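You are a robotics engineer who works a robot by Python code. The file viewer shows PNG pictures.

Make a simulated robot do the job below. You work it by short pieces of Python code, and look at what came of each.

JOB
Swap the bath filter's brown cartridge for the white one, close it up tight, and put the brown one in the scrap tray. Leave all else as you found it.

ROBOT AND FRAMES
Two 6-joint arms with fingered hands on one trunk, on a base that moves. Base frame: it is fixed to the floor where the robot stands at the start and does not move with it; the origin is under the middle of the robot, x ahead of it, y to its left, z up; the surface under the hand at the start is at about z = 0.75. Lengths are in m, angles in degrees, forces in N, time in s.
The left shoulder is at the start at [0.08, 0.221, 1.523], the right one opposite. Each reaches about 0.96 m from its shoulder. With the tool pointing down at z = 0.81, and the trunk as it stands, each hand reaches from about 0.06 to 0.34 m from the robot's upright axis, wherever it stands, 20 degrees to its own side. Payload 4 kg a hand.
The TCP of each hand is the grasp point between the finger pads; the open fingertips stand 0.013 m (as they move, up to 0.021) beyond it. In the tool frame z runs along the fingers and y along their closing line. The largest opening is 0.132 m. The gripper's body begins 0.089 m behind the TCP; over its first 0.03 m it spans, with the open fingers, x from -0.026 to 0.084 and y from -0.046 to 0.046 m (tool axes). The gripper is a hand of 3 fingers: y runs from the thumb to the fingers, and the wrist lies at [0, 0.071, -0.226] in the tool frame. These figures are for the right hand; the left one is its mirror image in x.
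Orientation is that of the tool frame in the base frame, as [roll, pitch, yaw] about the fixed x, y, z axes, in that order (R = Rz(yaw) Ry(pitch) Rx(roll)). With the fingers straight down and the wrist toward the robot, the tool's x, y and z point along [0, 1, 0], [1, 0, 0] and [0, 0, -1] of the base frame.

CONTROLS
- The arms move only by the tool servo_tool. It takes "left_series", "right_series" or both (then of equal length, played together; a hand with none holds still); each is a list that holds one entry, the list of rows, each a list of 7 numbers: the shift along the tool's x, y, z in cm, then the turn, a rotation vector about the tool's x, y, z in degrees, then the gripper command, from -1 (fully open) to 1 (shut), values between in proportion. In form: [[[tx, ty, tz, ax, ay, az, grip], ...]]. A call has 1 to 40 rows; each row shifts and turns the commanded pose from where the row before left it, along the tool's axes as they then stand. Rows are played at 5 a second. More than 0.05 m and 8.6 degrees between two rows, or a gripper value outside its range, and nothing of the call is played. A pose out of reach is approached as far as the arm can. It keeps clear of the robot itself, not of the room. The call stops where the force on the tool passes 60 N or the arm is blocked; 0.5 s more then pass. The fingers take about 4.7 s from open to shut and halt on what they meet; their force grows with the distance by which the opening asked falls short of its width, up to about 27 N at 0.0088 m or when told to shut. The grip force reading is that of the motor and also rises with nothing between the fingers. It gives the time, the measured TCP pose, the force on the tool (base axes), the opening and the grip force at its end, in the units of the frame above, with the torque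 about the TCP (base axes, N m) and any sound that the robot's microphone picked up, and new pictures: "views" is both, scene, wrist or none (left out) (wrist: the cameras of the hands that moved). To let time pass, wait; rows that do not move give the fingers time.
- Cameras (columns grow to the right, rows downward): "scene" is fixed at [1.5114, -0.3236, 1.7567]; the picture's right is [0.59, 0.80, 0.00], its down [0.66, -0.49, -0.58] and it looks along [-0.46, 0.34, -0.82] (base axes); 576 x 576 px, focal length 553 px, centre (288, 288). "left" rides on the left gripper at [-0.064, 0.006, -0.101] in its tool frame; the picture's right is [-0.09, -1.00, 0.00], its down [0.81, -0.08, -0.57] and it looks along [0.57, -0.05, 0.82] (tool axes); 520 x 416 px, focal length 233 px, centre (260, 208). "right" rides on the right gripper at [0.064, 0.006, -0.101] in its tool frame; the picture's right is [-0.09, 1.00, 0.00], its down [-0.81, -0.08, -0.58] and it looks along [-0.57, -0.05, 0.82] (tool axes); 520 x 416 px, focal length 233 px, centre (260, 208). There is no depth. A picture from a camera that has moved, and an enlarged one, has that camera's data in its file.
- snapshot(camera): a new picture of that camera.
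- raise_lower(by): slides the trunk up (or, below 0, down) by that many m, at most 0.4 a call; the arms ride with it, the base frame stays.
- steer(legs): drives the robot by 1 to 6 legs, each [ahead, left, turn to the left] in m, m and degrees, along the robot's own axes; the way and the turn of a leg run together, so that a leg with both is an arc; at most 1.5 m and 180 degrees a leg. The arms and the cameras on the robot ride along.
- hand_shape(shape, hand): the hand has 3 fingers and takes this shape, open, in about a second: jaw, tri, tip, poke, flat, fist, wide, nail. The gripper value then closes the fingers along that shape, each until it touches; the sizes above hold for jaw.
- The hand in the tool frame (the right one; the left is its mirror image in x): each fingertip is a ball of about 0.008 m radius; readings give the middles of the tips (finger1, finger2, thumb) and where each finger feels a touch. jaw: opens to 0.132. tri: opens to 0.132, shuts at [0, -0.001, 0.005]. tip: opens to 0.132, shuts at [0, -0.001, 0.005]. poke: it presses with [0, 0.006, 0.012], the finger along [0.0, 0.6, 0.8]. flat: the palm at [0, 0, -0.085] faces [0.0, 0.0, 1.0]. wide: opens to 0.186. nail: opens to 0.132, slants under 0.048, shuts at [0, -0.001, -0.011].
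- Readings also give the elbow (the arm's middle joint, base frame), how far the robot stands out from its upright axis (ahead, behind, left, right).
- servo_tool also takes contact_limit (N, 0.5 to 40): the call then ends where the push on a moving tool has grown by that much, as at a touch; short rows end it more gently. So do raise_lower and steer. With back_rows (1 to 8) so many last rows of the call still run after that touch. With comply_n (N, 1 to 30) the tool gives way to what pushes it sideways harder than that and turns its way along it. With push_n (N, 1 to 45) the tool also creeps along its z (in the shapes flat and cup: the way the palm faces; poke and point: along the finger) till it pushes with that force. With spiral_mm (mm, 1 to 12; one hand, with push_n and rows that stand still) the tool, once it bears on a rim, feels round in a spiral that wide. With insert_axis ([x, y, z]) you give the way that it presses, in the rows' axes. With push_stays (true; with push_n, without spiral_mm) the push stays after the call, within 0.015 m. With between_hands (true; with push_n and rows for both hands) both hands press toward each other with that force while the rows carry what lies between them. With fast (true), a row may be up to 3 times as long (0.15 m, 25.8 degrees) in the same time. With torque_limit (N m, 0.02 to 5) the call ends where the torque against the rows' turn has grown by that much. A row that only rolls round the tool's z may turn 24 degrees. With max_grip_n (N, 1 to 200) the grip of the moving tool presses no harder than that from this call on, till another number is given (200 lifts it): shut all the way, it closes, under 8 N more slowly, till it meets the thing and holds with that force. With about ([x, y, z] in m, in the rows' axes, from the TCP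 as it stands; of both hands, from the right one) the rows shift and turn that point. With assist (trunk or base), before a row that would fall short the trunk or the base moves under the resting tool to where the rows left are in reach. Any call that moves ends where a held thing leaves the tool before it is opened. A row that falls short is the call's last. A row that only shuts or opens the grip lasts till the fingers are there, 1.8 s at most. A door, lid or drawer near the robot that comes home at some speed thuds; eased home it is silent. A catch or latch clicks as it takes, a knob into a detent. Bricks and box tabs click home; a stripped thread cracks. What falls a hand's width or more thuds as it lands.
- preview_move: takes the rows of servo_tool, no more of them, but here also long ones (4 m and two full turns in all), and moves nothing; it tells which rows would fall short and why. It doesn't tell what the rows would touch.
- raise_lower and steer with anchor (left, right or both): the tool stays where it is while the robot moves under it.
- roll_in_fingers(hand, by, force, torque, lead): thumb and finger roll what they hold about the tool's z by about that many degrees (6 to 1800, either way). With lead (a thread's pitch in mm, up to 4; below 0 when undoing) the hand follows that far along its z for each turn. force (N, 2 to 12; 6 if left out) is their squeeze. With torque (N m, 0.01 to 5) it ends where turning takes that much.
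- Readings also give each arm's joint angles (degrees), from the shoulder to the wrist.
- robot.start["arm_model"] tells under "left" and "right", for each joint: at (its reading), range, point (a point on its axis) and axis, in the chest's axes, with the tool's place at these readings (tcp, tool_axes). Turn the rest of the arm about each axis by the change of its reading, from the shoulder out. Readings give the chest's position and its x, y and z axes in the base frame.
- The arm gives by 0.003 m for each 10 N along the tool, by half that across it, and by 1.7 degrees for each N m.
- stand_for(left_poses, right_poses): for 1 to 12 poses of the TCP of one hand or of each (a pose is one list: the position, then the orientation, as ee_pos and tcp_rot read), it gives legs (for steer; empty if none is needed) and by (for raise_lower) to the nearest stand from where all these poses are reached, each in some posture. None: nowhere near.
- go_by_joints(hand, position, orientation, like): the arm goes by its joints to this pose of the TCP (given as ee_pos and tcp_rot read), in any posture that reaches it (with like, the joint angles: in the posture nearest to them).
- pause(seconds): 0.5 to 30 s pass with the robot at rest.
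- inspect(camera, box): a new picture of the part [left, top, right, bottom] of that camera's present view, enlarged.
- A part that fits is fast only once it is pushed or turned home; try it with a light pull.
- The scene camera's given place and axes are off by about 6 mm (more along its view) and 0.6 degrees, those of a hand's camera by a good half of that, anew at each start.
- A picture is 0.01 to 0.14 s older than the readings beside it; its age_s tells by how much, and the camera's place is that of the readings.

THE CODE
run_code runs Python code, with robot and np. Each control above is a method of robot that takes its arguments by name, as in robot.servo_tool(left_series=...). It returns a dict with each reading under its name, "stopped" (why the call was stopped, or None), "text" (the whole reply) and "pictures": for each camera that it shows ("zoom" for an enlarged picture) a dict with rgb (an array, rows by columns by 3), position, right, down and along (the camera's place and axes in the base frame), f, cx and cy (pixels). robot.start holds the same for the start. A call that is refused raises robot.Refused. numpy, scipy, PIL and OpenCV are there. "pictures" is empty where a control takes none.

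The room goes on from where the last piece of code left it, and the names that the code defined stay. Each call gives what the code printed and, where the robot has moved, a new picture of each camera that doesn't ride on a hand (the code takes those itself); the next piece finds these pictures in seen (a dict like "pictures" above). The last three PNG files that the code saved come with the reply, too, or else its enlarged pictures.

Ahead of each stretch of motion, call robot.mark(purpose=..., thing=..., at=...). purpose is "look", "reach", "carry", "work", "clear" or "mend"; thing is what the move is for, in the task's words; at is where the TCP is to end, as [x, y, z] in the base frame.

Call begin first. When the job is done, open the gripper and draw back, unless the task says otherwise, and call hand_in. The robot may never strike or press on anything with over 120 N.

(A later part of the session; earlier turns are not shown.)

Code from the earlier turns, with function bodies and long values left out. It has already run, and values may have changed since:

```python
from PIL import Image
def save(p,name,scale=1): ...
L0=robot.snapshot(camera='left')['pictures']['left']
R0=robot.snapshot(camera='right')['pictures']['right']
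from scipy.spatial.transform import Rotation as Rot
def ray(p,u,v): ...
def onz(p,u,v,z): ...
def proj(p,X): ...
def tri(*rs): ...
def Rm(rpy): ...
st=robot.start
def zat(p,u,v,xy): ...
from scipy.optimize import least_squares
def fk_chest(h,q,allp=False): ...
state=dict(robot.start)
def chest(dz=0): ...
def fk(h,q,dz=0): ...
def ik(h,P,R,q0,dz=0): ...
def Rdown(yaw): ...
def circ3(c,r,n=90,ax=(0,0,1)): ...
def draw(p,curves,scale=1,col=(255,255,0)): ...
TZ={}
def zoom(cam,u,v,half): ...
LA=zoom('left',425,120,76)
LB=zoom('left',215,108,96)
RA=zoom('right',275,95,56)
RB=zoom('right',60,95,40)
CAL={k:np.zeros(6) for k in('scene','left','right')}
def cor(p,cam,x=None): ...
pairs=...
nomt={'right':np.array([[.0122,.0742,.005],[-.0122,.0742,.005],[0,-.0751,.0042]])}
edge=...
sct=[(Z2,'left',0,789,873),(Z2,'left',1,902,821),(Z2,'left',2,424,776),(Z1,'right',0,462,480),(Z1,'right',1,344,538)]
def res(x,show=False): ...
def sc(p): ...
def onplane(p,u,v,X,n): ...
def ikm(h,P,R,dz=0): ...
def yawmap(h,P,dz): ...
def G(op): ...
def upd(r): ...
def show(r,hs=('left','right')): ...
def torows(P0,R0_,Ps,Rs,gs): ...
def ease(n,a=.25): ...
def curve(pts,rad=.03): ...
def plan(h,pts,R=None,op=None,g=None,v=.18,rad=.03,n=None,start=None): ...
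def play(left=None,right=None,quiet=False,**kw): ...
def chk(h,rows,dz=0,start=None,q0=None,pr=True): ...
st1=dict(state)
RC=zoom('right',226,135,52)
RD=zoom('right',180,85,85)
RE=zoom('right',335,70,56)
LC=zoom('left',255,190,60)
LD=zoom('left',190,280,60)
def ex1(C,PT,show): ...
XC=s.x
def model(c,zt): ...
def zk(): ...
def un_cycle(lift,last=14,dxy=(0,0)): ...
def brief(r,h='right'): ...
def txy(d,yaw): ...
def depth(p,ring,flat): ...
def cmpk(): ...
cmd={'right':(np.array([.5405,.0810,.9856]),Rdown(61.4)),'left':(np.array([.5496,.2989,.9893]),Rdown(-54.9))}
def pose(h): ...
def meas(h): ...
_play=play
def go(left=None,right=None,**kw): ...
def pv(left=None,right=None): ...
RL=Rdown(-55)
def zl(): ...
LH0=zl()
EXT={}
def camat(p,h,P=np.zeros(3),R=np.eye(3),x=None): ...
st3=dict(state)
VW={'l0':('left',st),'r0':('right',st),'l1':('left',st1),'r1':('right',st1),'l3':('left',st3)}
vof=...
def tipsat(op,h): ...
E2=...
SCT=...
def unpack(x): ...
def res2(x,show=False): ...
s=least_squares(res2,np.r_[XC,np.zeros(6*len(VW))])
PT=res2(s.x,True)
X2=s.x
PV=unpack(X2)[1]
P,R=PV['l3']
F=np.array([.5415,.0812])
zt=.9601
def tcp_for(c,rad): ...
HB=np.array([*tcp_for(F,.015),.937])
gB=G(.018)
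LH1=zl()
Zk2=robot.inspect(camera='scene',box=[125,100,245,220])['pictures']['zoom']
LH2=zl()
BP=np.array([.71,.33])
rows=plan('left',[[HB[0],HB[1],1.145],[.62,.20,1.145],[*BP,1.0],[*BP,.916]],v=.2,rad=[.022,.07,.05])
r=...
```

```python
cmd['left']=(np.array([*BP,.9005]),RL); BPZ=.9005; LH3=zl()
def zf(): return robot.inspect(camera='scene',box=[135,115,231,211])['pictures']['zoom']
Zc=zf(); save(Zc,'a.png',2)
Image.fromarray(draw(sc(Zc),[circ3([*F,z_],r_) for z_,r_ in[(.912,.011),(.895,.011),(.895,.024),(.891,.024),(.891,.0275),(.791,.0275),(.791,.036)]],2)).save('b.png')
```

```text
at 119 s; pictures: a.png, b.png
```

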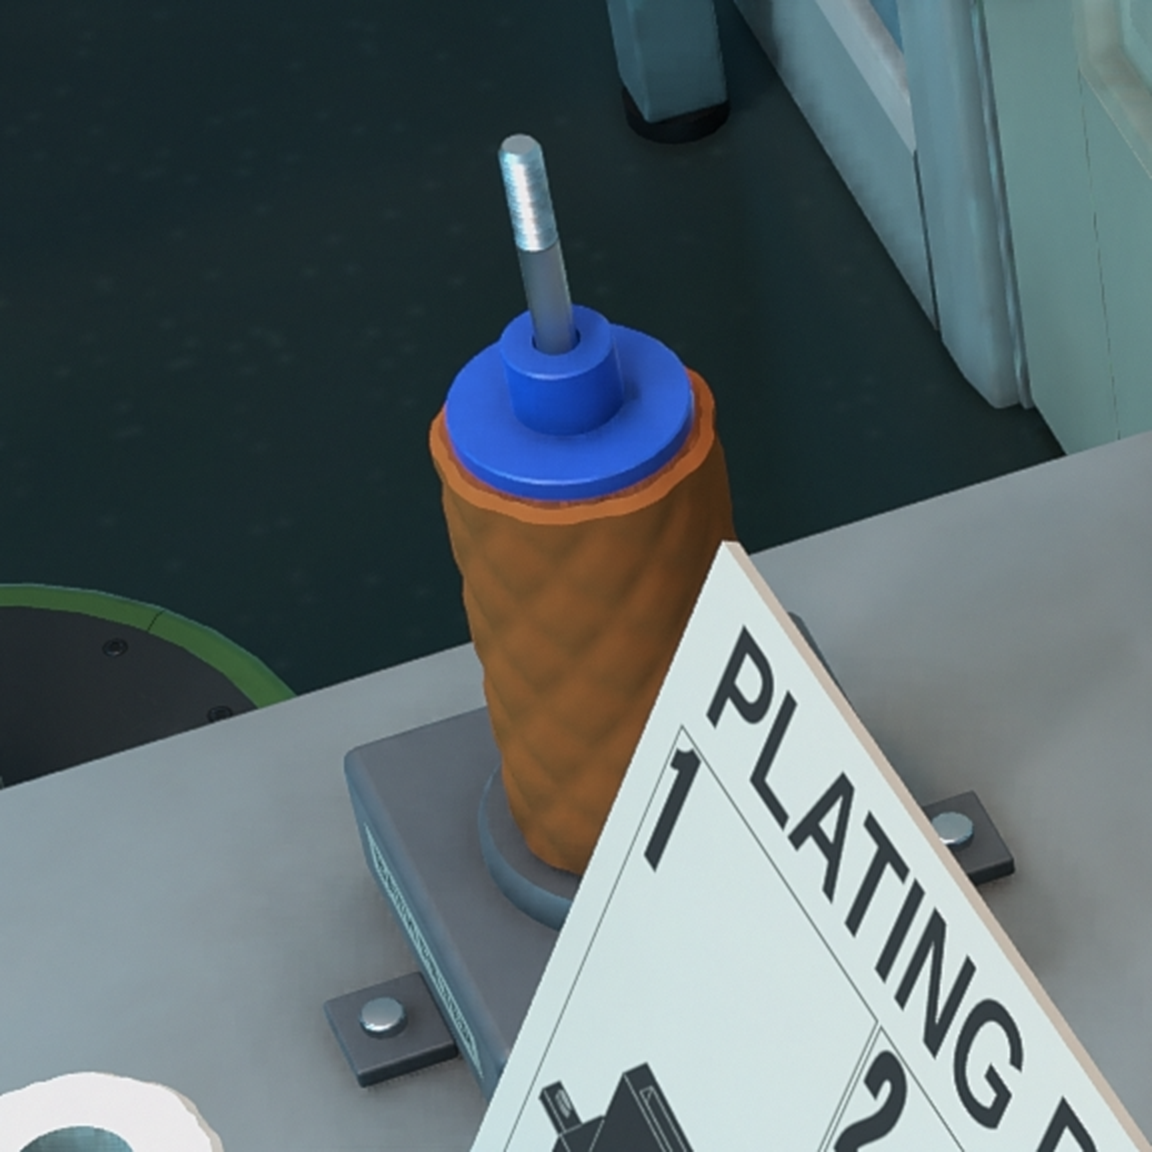

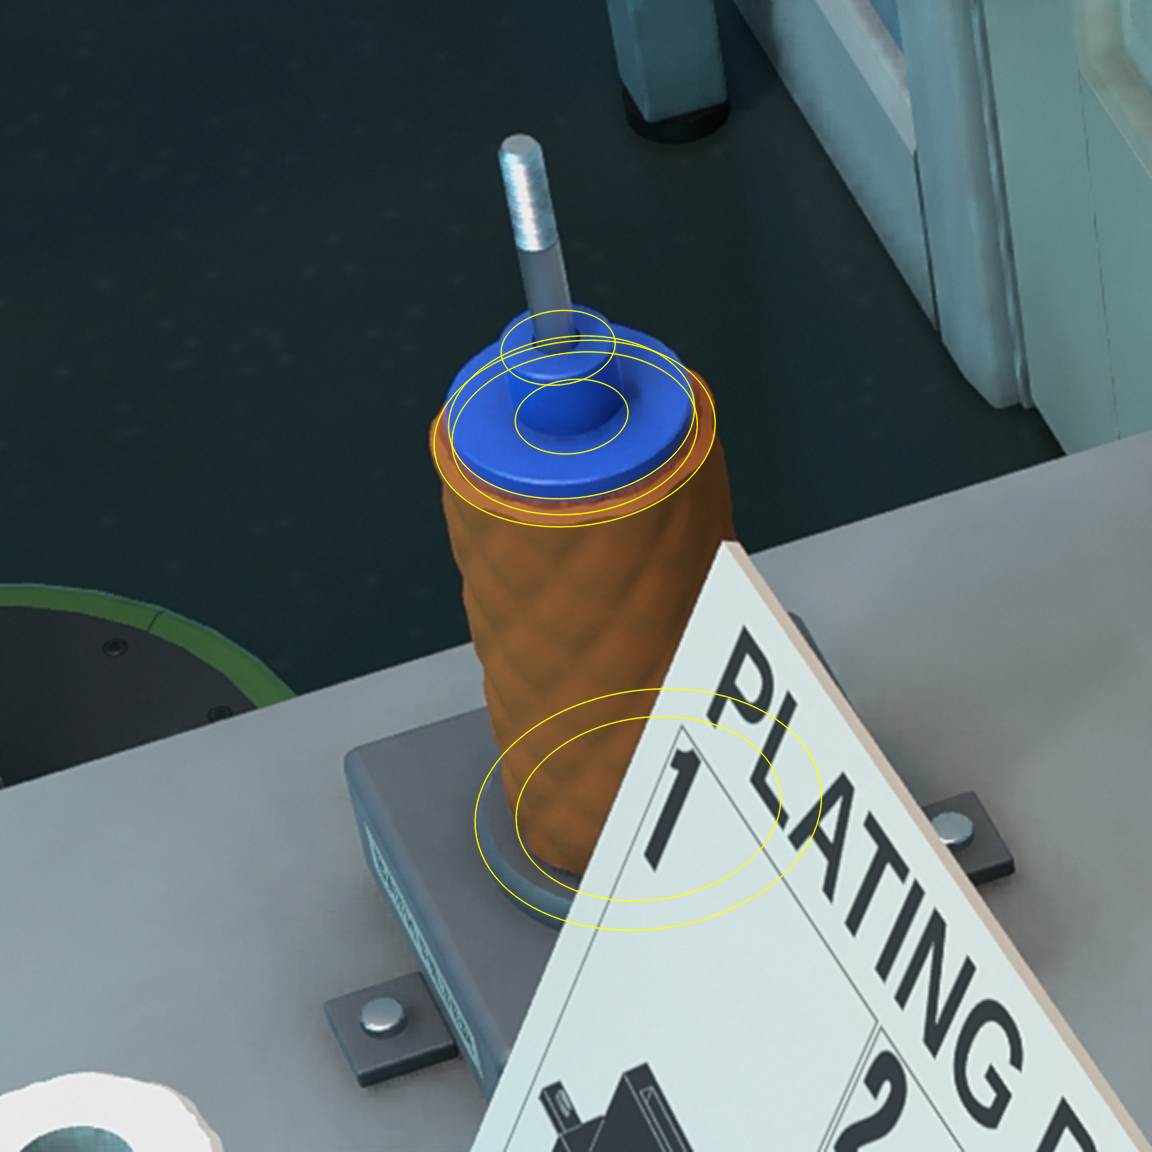

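```python
def go(left=None,right=None,**kw):
    r=_play(left=left,right=right,quiet=True,**kw)
    for h,rows in(('left',left),('right',right)):
        if not rows: continue
        p,R=cmd[h]; tr=[(p,R)]
        for w in rows:
            for k in range(1,11): tr.append((p+R@np.array(w[:3])/100*k/10,R@Rot.from_rotvec(np.array(w[3:6])*k/10,degrees=True).as_matrix()))
            p,R=tr[-1]
        m,Q=meas(h)
        if r['stopped']: p,R=min(tr,key=lambda t:np.linalg.norm(t[0]-m)+.2*Rot.from_matrix(Q@t[1].T).magnitude())
        d=m-p; da=Rot.from_matrix(Q@R.T).as_rotvec(degrees=True)
        if np.linalg.norm(d)>.005 or np.linalg.norm(da)>1.5: print('  resync',h); p,R=m,Q
        cmd[h]=(p,R); print(h,'cmd',p,'off mm',np.round(d*1000,1),np.round(da,1),end=' '); brief(r,h)
    return r
HC=np.array([*(F-RL[:2,1]*.002),.9135])
robot.mark(purpose='clear',thing="bath filter's clear bowl",at=[*BP.tolist(),BPZ])
r=go(left=[[0]*6+[G(.044)]])
rows=plan('left',[[*BP,.97],[HC[0],HC[1],1.0],HC],op=.04,v=.17,rad=[.04,.025]); assert pv(rows)
robot.mark(purpose='reach',thing="bath filter's blue cap",at=HC.tolist())
r=go(left=rows)
LC0=zl(); Image.fromarray(draw(camat(LC0,'left',*cmd['left']),[circ3([*F,z_],r_) for z_,r_ in[(.9135,.011),(.899,.011),(.899,.024),(zt,.003)]],2)).save('a.png'); save(zf(),'b.png',2)
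```

```text
left cmd [0.71   0.33   0.9005] off mm [ 0.1  0.6 -0.6] [ 0.1 -0.1  0.2] 120.1 None [0.7101, 0.3306, 0.8999] [-179.9, 0.0, -54.8] F [0.8, 0.0, -0.1] [-0.01, -0.18, -0.25] M [-0.05, 0.0, 0.03] 0.0451 0.1 []
left cmd [0.5431 0.0823 0.9135] off mm [-0.1  0.7  0.1] [ 0.1 -0.1  0.2] 124.7 None [0.543, 0.083, 0.9136] [-179.9, 0.0, -54.8] F [0.3, -0.5, 0.3] None M [0.01, 0.01, 0.02] 0.0389 0.0 []
at 125 s; pictures: scene, a.png, b.png
```

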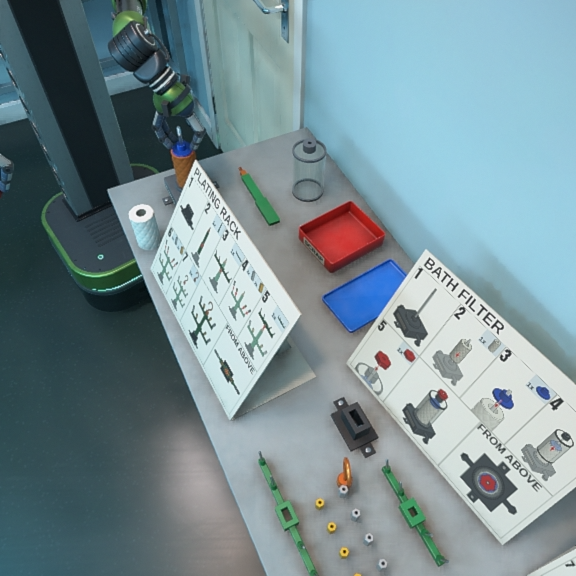

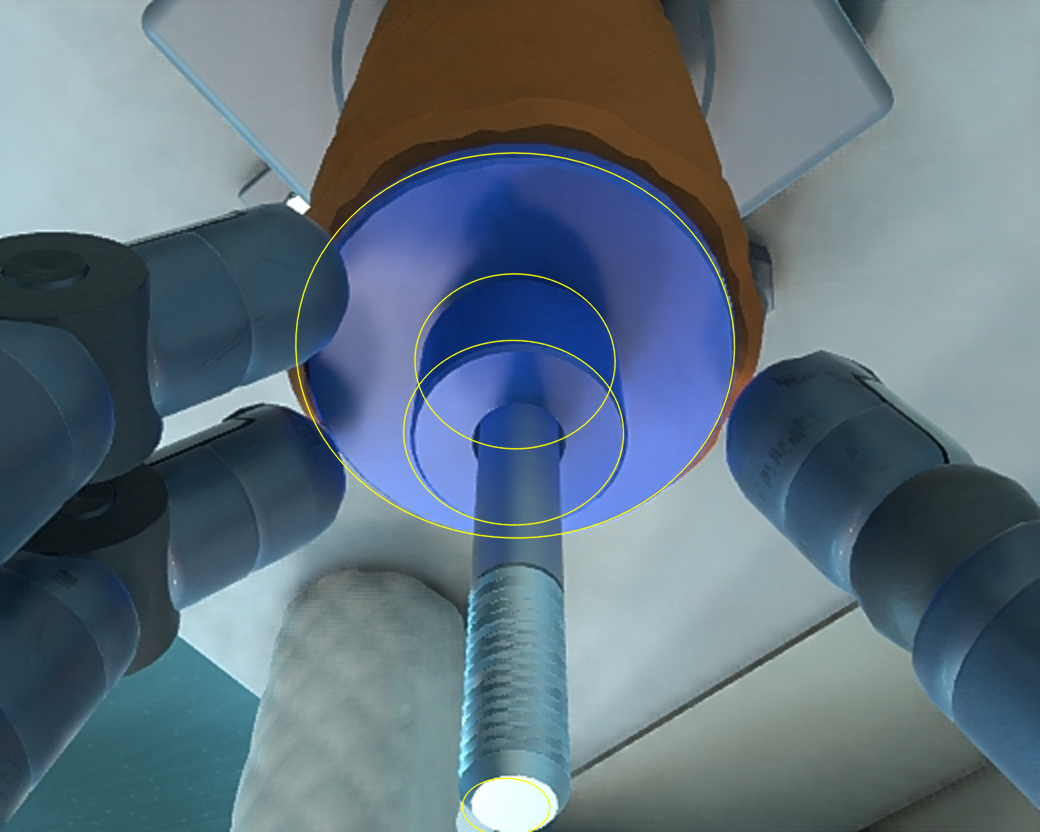

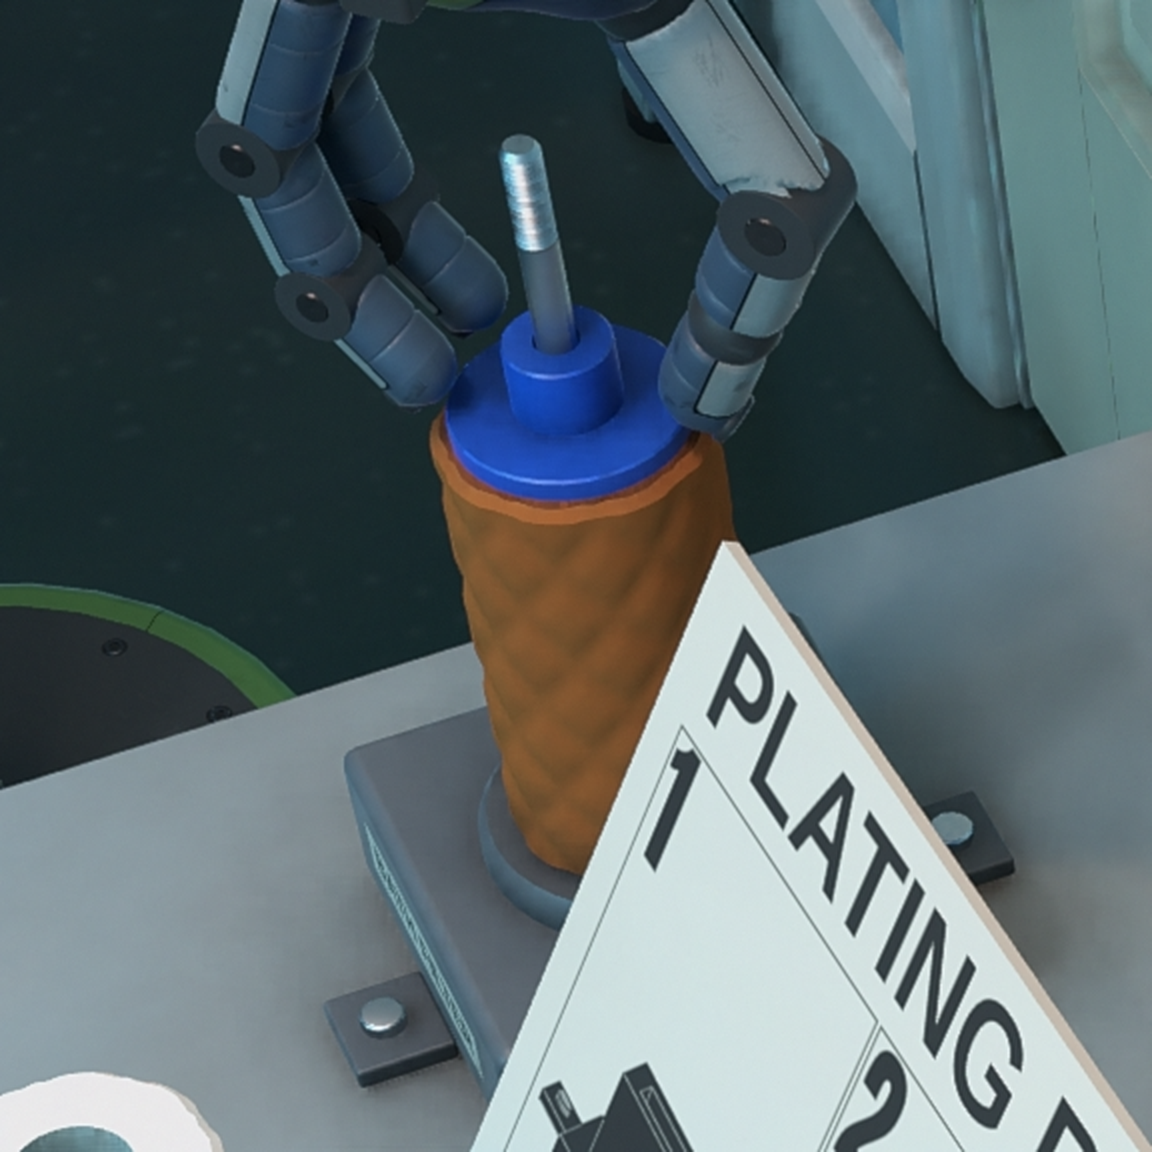

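```python
HC=np.array([*(F-RL[:2,1]*.0024+RL[:2,0]*.0003),.9131]); gP=G(.012)
r=go(left=plan('left',[HC],g=gP,n=1)+[[0]*6+[gP]]*3,max_grip_n=11); print(r['left_touch'],r['left_fingertips'])
LC1=zl(); save(LC1,'a.png',2)
assert r['left_opening']>.014 and r['left_gripper_force']>6
robot.mark(purpose='carry',thing="bath filter's blue cap",at=[HC[0],HC[1],1.0])
r=go(left=plan('left',[[HC[0],HC[1],.998]],v=.07)); print(r['left_touch'],r['right_gripper_force'])
LC2=zl(); save(LC2,'b.png',2); Zc2=zk(); save(Zc2,'c.png',2)
```

```text
left cmd [0.5436 0.0823 0.9131] off mm [0.6 0.7 0.4] [ 0.1 -0.1  0.2] 126.2 None [0.5442, 0.083, 0.9135] [-179.9, 0.0, -54.8] F [1.0, 0.4, 0.2] [0.09, 0.36, 0.14] M [0.03, 0.0, 0.03] 0.0167 10.7 []
[[-0.0081, 0.0102, 0.0038], [0.0067, 0.009, 0.005], [0.0007, -0.0069, 0.0029]] [[-0.0122, 0.0153, 0.0038], [0.0126, 0.0146, 0.0055], [0.0004, -0.0137, 0.0029]]
left cmd [0.5436 0.0823 0.998 ] off mm [-0.1  0.5 -1.8] [ 0.1 -0.1  0.2] 128.4 None [0.5435, 0.0828, 0.9962] [-179.9, 0.0, -54.8] F [0.1, -0.3, -0.5] None M [0.0, 0.03, 0.01] 0.0165 11.0 []
[[-0.0082, 0.0097, 0.0039], [0.0087, 0.0097, 0.0035], [0.0014, -0.008, 0.0031]] 13.9
at 128 s; pictures: scene, a.png, b.png, c.png
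```

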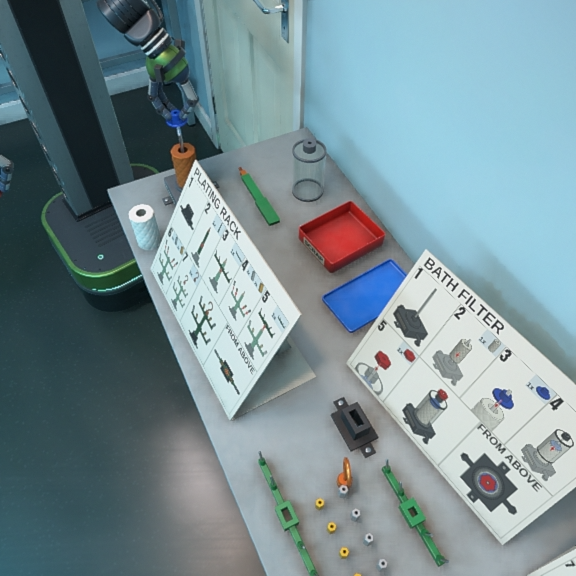

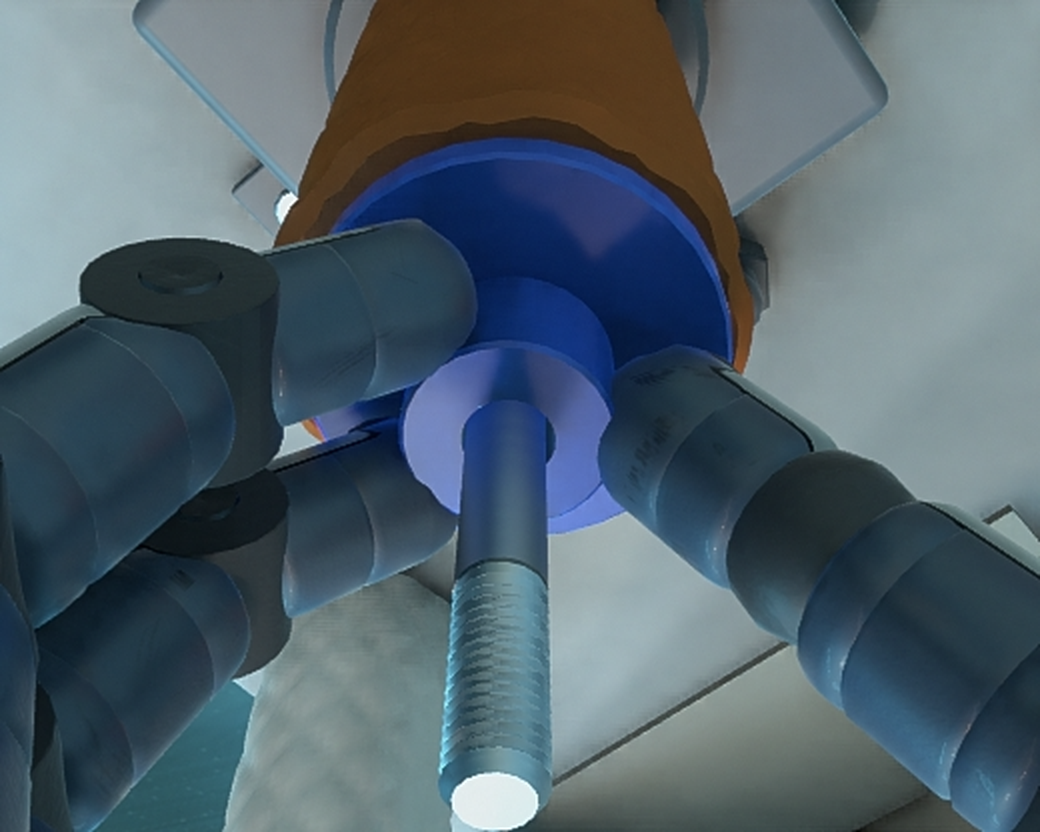

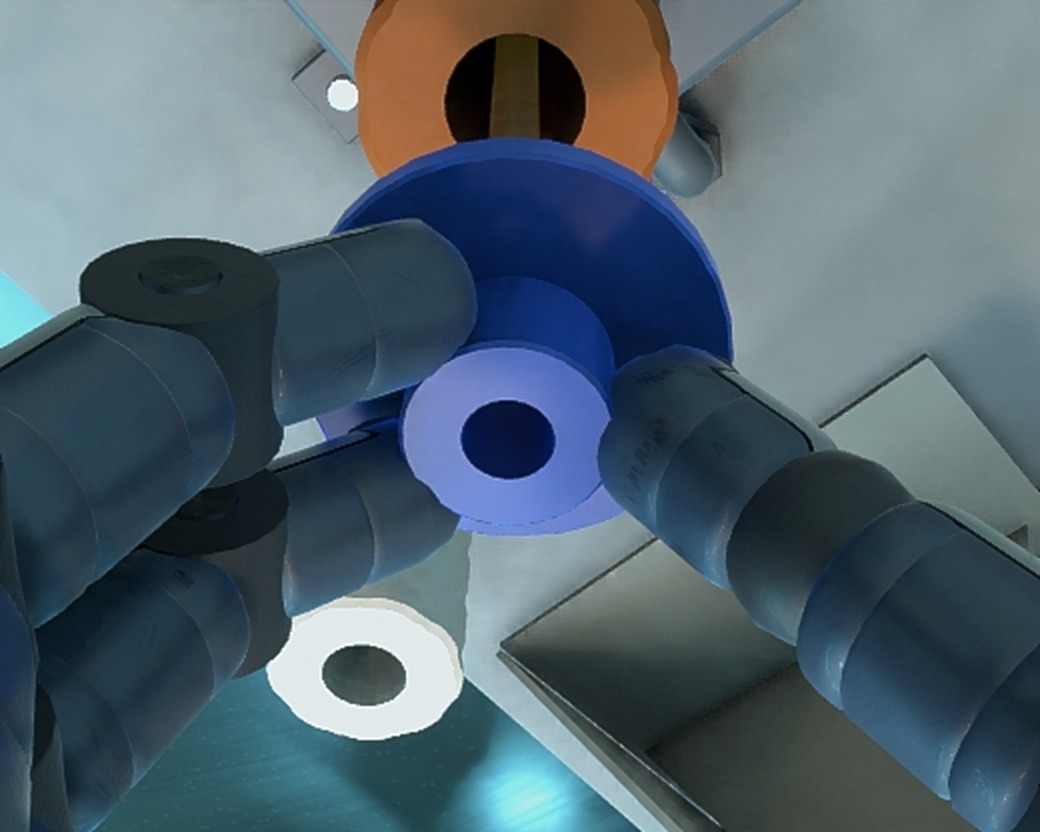

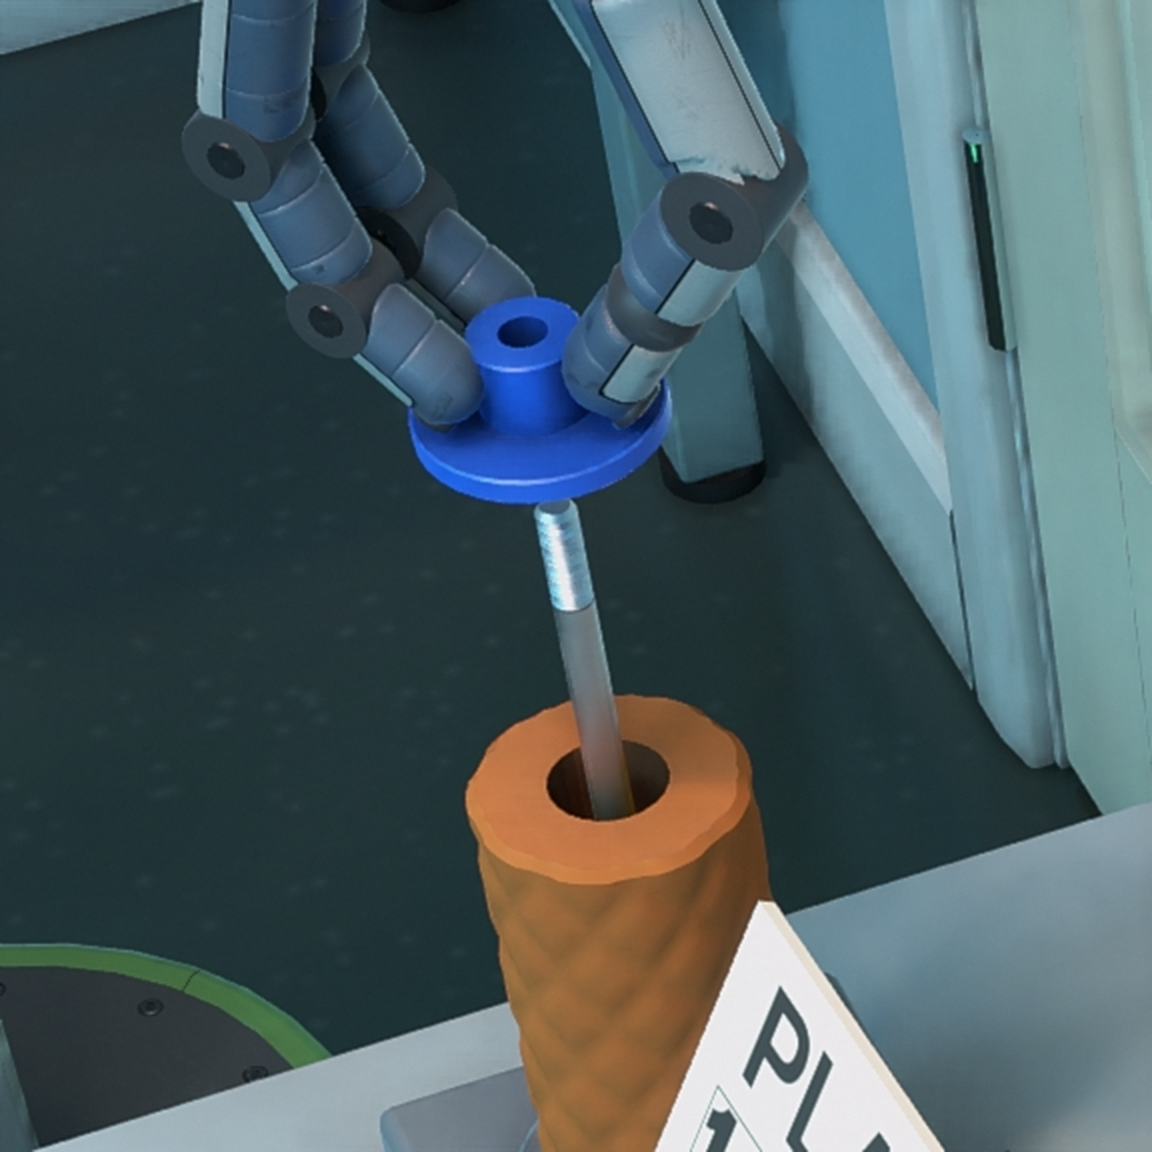

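```python
CP=np.array([.55,.315])
rows=plan('left',[[.547,.20,.998],[*CP,.87],[*CP,.784]],v=.18,rad=[.06,.05]); assert pv(rows+[[0,0,1,0,0,0,gP]]*2)
robot.mark(purpose='carry',thing="bath filter's blue cap",at=[*CP.tolist(),.769])
r=go(left=rows)
if not r['stopped']: r=go(left=[[0,0,.4,0,0,0,gP]]*3+[[0,0,.15,0,0,0,gP]]*6,contact_limit=2)
LC3=zl(); save(LC3,'a.png',2); save(robot.inspect(camera='scene',box=[220,105,316,201])['pictures']['zoom'],'b.png',2)
```

```text
left cmd [0.55  0.315 0.784] off mm [1.1 1.1 0.3] [ 0.1 -0.1  0.2] 131.7 None [0.5511, 0.3161, 0.7843] [-179.9, 0.0, -54.8] F [-0.8, -0.2, -0.1] None M [-0.01, 0.01, -0.04] 0.0164 11.0 []
left cmd [0.55   0.315  0.7752] off mm [1.5 1.3 0. ] [ 0.1 -0.1  0.2] 133.1 stopped in row 4 (left hand): the force on the tool changed by as much as was asked; the commanded pose now lies on the row's line, as far along as the tool got [0.5515, 0.3163, 0.7752] [-179.9, 0.0, -54.8] F [-0.6, -0.1, 1.4] None M [-0.01, 0.0, 0.0] 0.0164 11.5 ["stopped in row 4 (left hand): the force on the tool changed by as much as was asked; the commanded pose now lies on the row's line, as far along as the tool got"]
at 133 s; pictures: scene, a.png, b.png
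```

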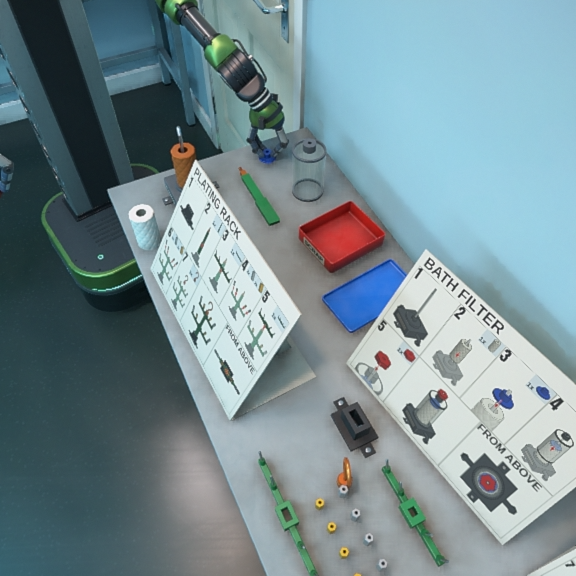

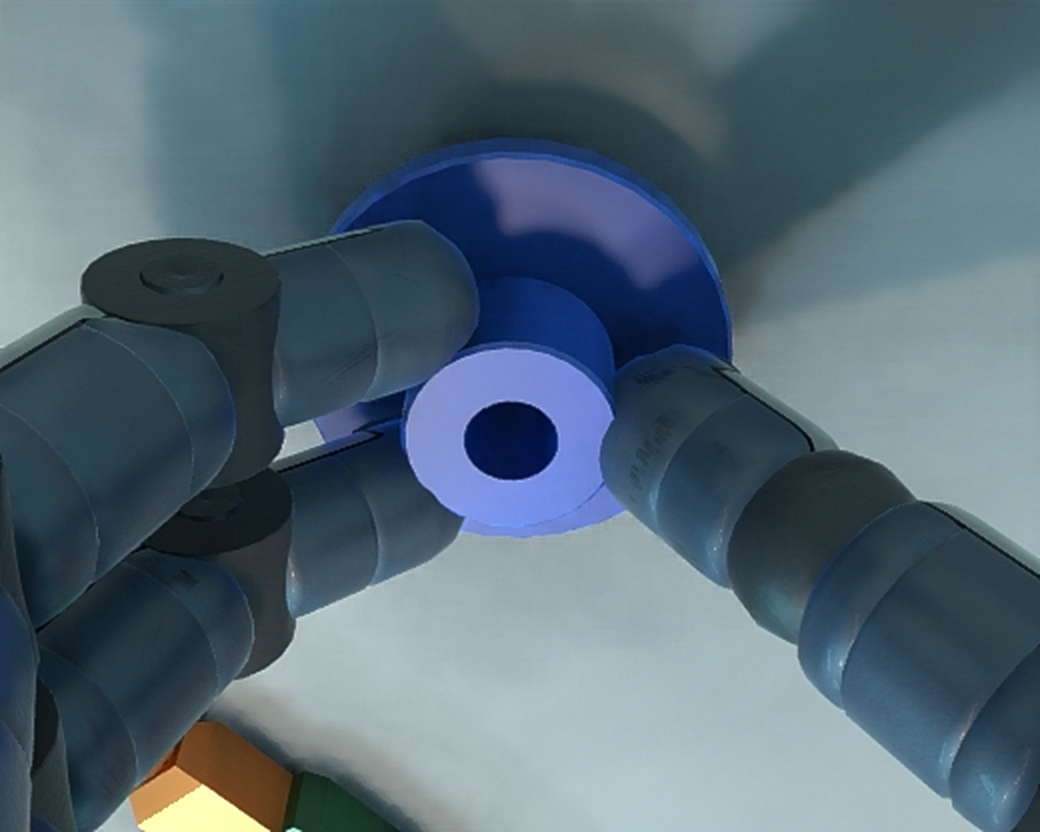

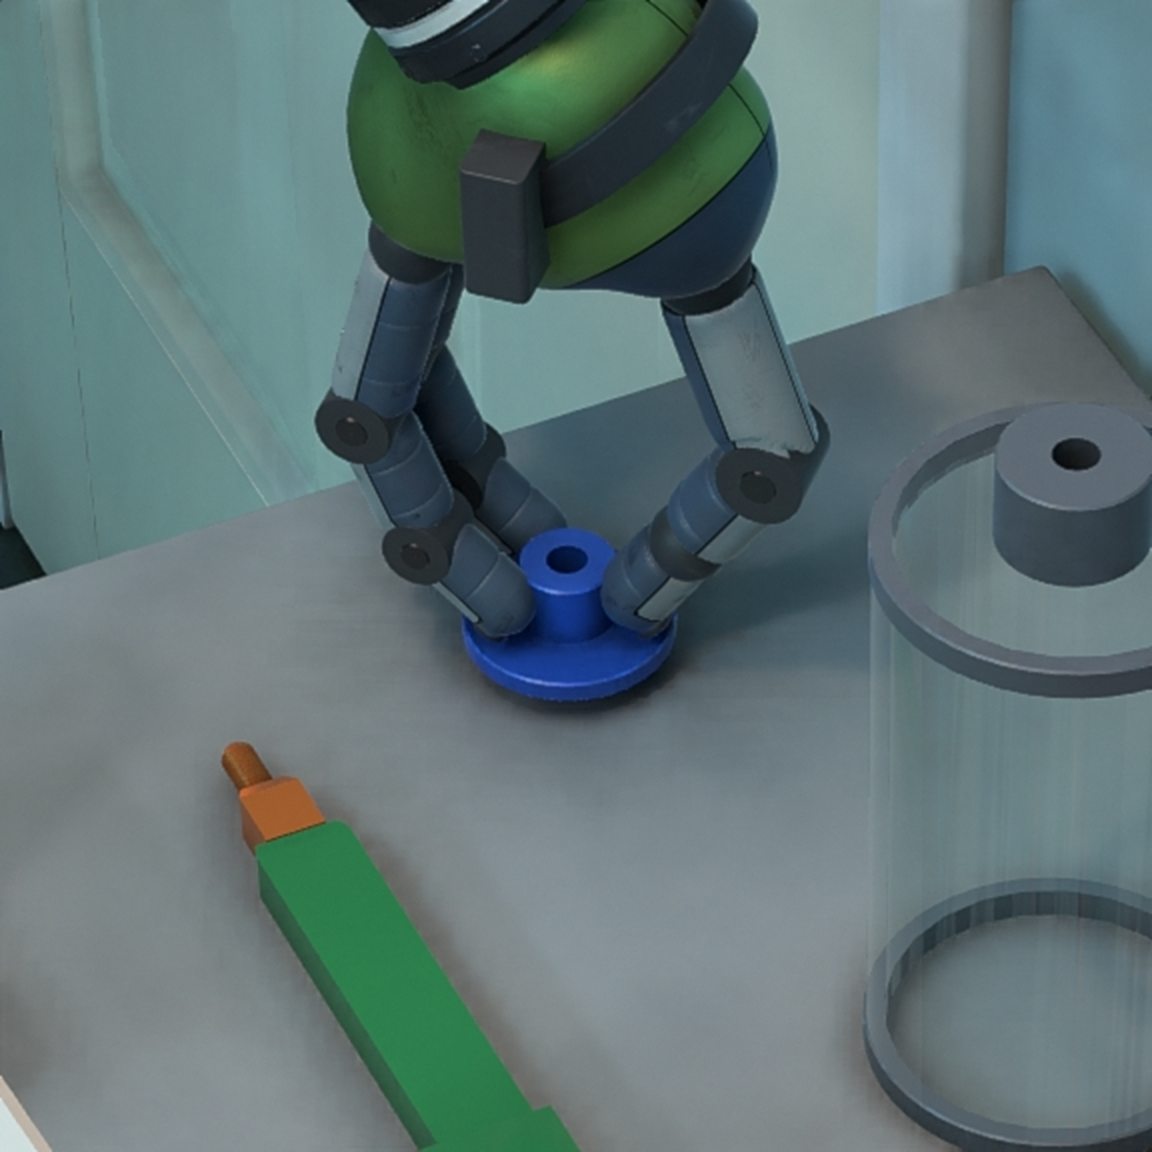

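```python
CPZ=cmd['left'][0][2]
robot.mark(purpose='clear',thing="bath filter's blue cap",at=[*CP.tolist(),float(CPZ)])
r=go(left=[[0]*6+[G(.036)]])
HK=np.array([*tcp_for(F,.0275),.886])
rows=plan('left',[[*CP,.87],[.545,.17,1.0],[HK[0],HK[1],1.0],HK],op=.074,v=.18,rad=[.06,.04,.035]); assert pv(rows)
robot.mark(purpose='reach',thing="brown cartridge",at=HK.tolist())
r=go(left=rows)
LK0=zl(); Image.fromarray(draw(camat(LK0,'left',*cmd['left']),[circ3([*F,z_],r_) for z_,r_ in[(.895,.012),(.893,.0275)]],2)).save('a.png'); save(zf(),'b.png',2)
Zcap=robot.inspect(camera='scene',box=[220,105,316,201])['pictures']['zoom']; save(Zcap,'c.png',2)
```

```text
left cmd [0.55   0.315  0.7752] off mm [ 1.   1.3 -0.1] [ 0.1 -0.1  0.2] 134.2 None [0.551, 0.3163, 0.7751] [-179.9, 0.0, -54.8] F [0.0, 1.1, 0.1] [0.26, 0.02, 0.52] M [-0.02, 0.01, -0.03] 0.0366 0.0 []
left cmd [0.542  0.0816 0.886 ] off mm [ 1.7 -0.1  0.7] [ 0.1 -0.1  0.2] 138.2 None [0.5437, 0.0815, 0.8867] [-179.9, 0.0, -54.8] F [-0.2, -0.7, -0.2] None M [-0.01, -0.01, 0.01] 0.073 0.1 []
at 138 s; pictures: scene, a.png, b.png, c.png
```

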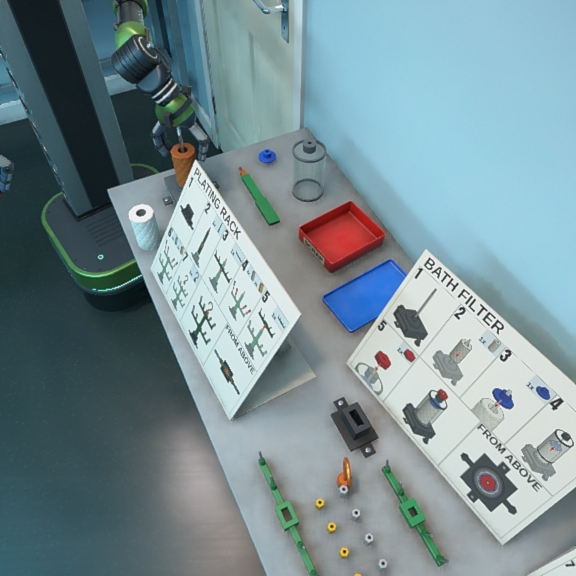

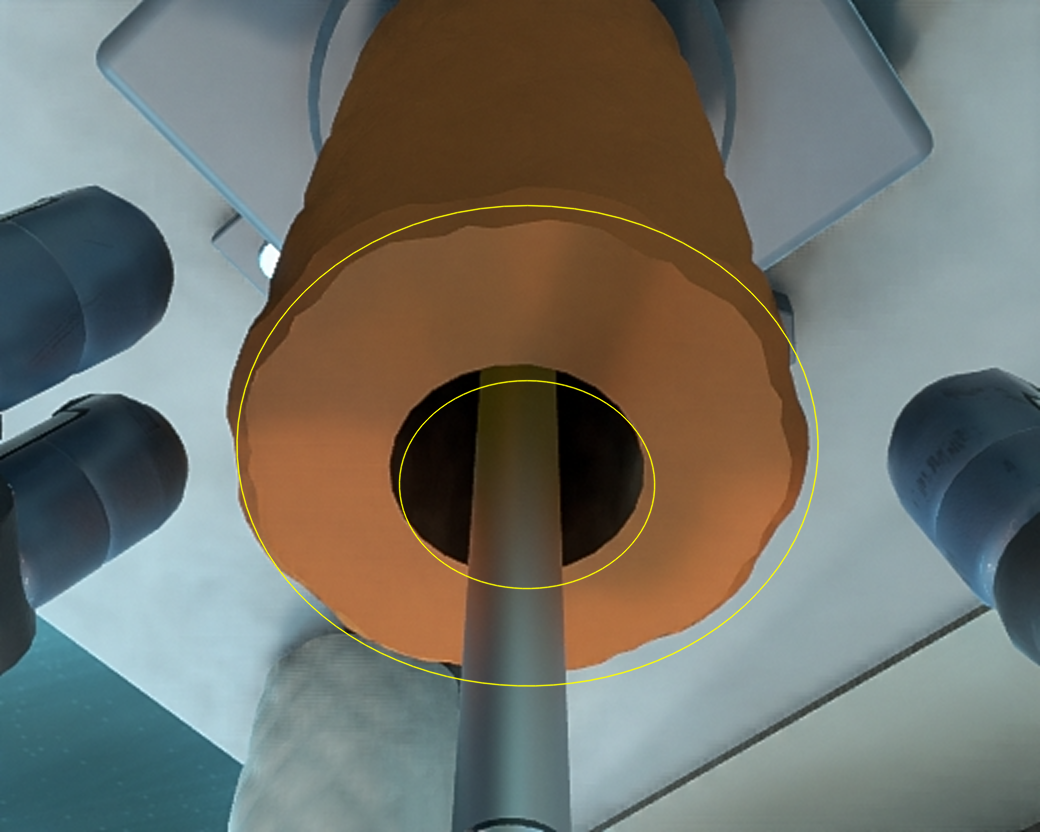

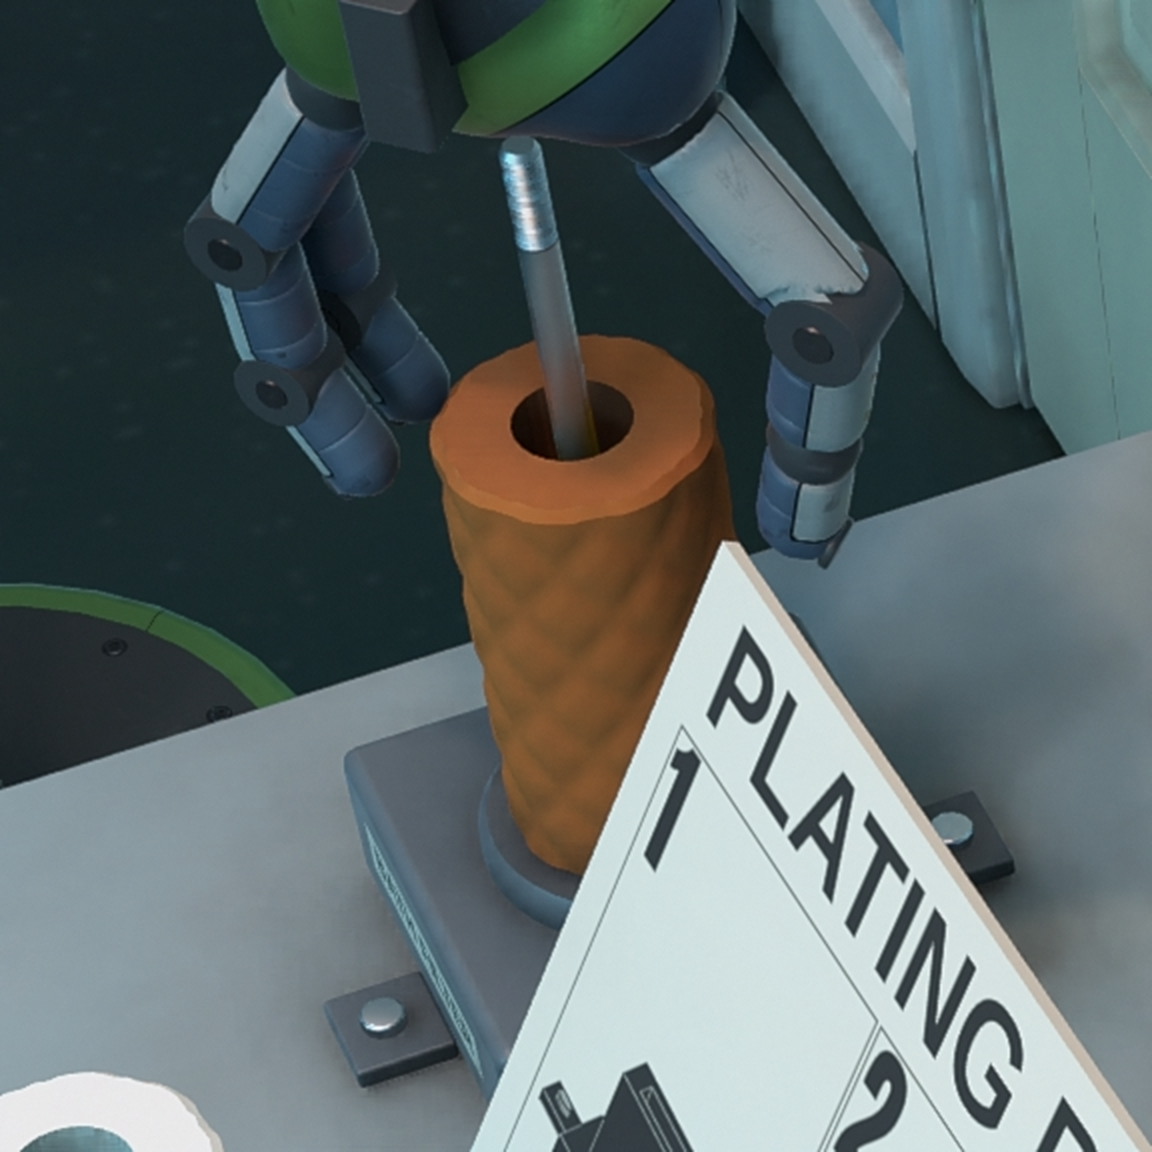

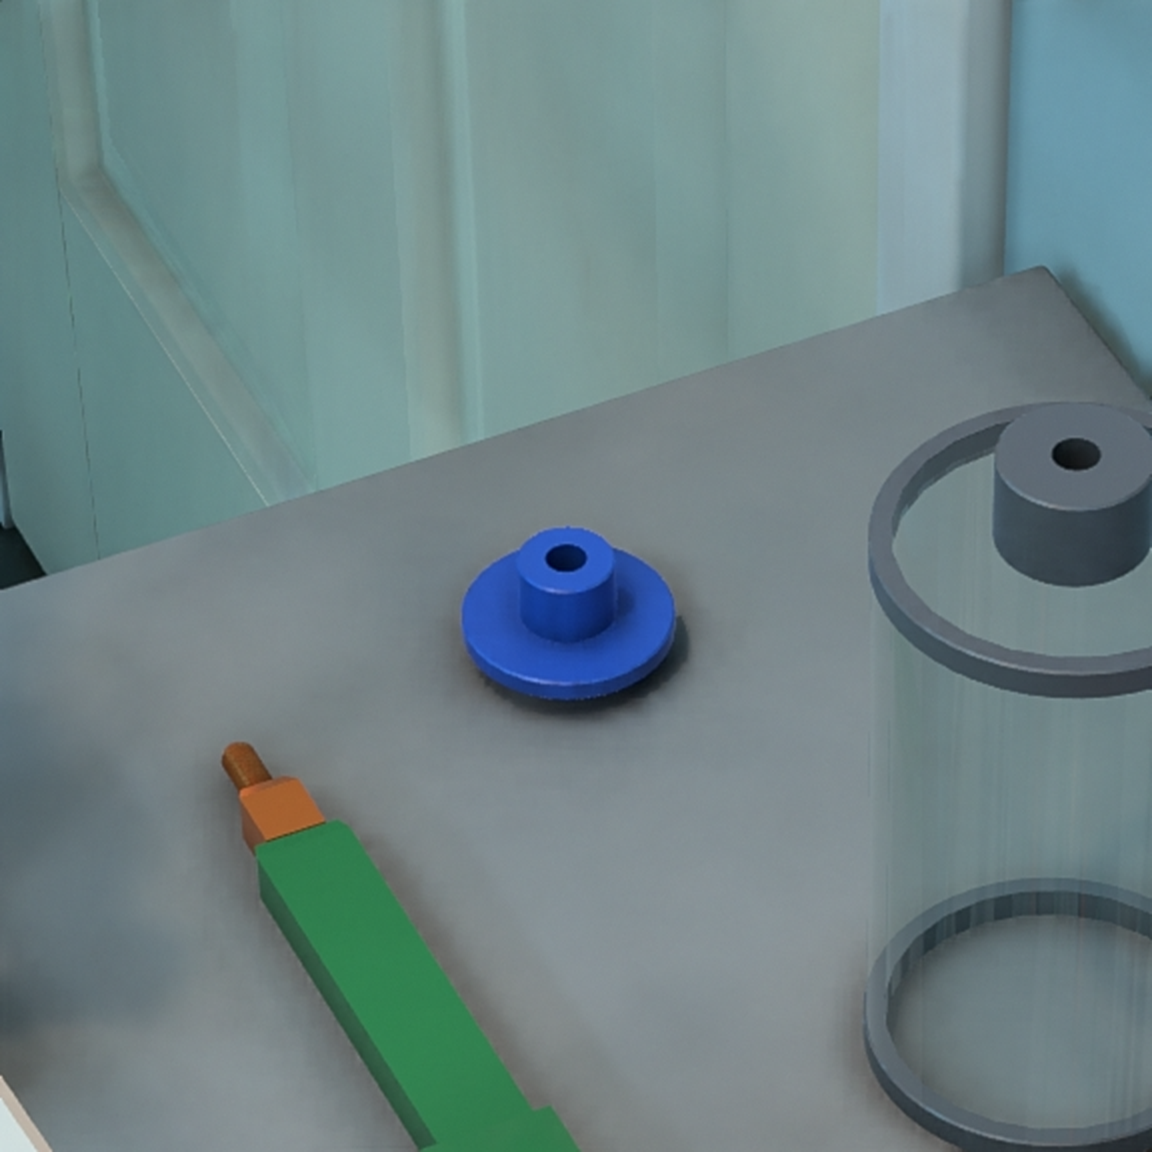

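```python
FL=F-[.001,.0005]
def Rtilt(yaw,t): return Rdown(yaw)@Rot.from_rotvec([0,t,0],degrees=True).as_matrix()
print(Rtilt(0,45))
for yaw in(-15,0,10):
  for t in(40,50):
    R=Rtilt(yaw,t); q=state['left_joint angles']; out=[]
    for P,dz in(([*FL,.875],0),([*FL,1.065],0),([.72,.21,1.065],0),([.877,.268,1.05],0),([.877,.268,.83],-.2),([.877,.268,.83],-.23)):
        q=np.array(q,float);q[3]=max(q[3],40); q,e=ik('left',np.array(P),R,q,dz); out.append((np.round(q).astype(int).tolist(),round(float(e),1)))
    print(yaw,t,'cam',np.array([.877,.268,.836])+R@[-.08,.006,-.105],'wrist',np.array([.877,.268,.836])+R@[0,.071,-.226]); [print('   ',o) for o in out]
save(robot.snapshot(camera='right')['pictures']['right'],'a.png',2)
```

```text
[[ 0.7071  0.      0.7071]
 [ 0.     -1.     -0.    ]
 [ 0.7071  0.     -0.7071]]
-15 40 cam [0.7511 0.2955 0.865 ] wrist [0.7183 0.237  1.0091]
    ([-29, -3, 0, 83, -55, -65, -43], 0.0)
    ([-29, -3, 0, 115, -48, -85, -68], 0.0)
    ([-5, 17, 0, 90, -37, -66, -83], 0.0)
    ([2, 48, 0, 34, -44, -44, -70], 0.0)
    ([2, 51, 0, 25, -49, -39, -63], 0.0)
    ([2, 48, 0, 37, -42, -45, -72], 0.0)
-15 50 cam [0.7481 0.2963 0.8422] wrist [0.6914 0.2442 0.9813]
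    ([-30, -6, 0, 80, -64, -59, -27], 0.0)
    ([-30, -8, 0, 115, -53, -76, -57], 0.0)
    ([-4, 12, 0, 92, -39, -56, -74], 0.0)
    ([2, 42, 0, 42, -47, -37, -62], 0.0)
    ([2, 43, 0, 36, -52, -34, -55], 0.0)
    ([2, 41, 0, 45, -45, -38, -64], 0.0)
0 40 cam [0.7482 0.262  0.865 ] wrist [0.7317 0.197  1.0091]
    ([-34, 2, 0, 77, -55, -80, -31], 0.0)
    ([-33, 1, 0, 110, -55, -99, -57], 0.0)
    ([-9, 20, 0, 85, -47, -78, -67], 0.0)
    ([-2, 56, 0, 19, -56, -53, -46], 0.0)
    ([-2, 58, 0, 12, -59, -50, -41], 6.9)
    ([-2, 54, 0, 26, -53, -55, -51], 0.0)
0 50 cam [0.7451 0.262  0.8422] wrist [0.7039 0.197  0.9813]
    ([-36, 0, 0, 74, -63, -77, -18], 0.0)
    ([-36, -3, 0, 110, -60, -93, -46], 0.0)
    ([-10, 15, 0, 88, -51, -70, -57], 0.0)
    ([-2, 46, 0, 35, -59, -50, -41], 0.0)
    ([-2, 49, 0, 25, -64, -47, -33], 0.0)
    ([-2, 45, 0, 38, -58, -52, -44], 0.0)
10 40 cam [0.7512 0.2397 0.865 ] wrist [0.7463 0.1729 1.0091]
    ([-35, 6, 0, 72, -53, -89, -23], 0.0)
    ([-35, 5, 0, 105, -57, -108, -50], 0.0)
    ([-12, 23, 0, 81, -51, -86, -58], 0.0)
    ([-4, 60, 0, 12, -58, -60, -35], 11.8)
    ([-4, 58, 0, 12, -59, -58, -34], 19.4)
    ([-4, 61, 0, 12, -58, -60, -36], 8.1)
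10 50 cam [0.7482 0.2392 0.8422] wrist [0.7188 0.168  0.9813]
    ([-38, 5, 0, 69, -60, -87, -11], 0.0)
    ([-38, 1, 0, 105, -63, -103, -40], 0.0)
    ([-13, 18, 0, 83, -56, -79, -48], 0.0)
    ([-5, 57, 0, 12, -68, -56, -22], 0.7)
    ([-4, 56, 0, 12, -68, -55, -20], 9.4)
    ([-5, 52, 0, 24, -64, -59, -29], 0.0)
at 138 s; pictures: a.png
```

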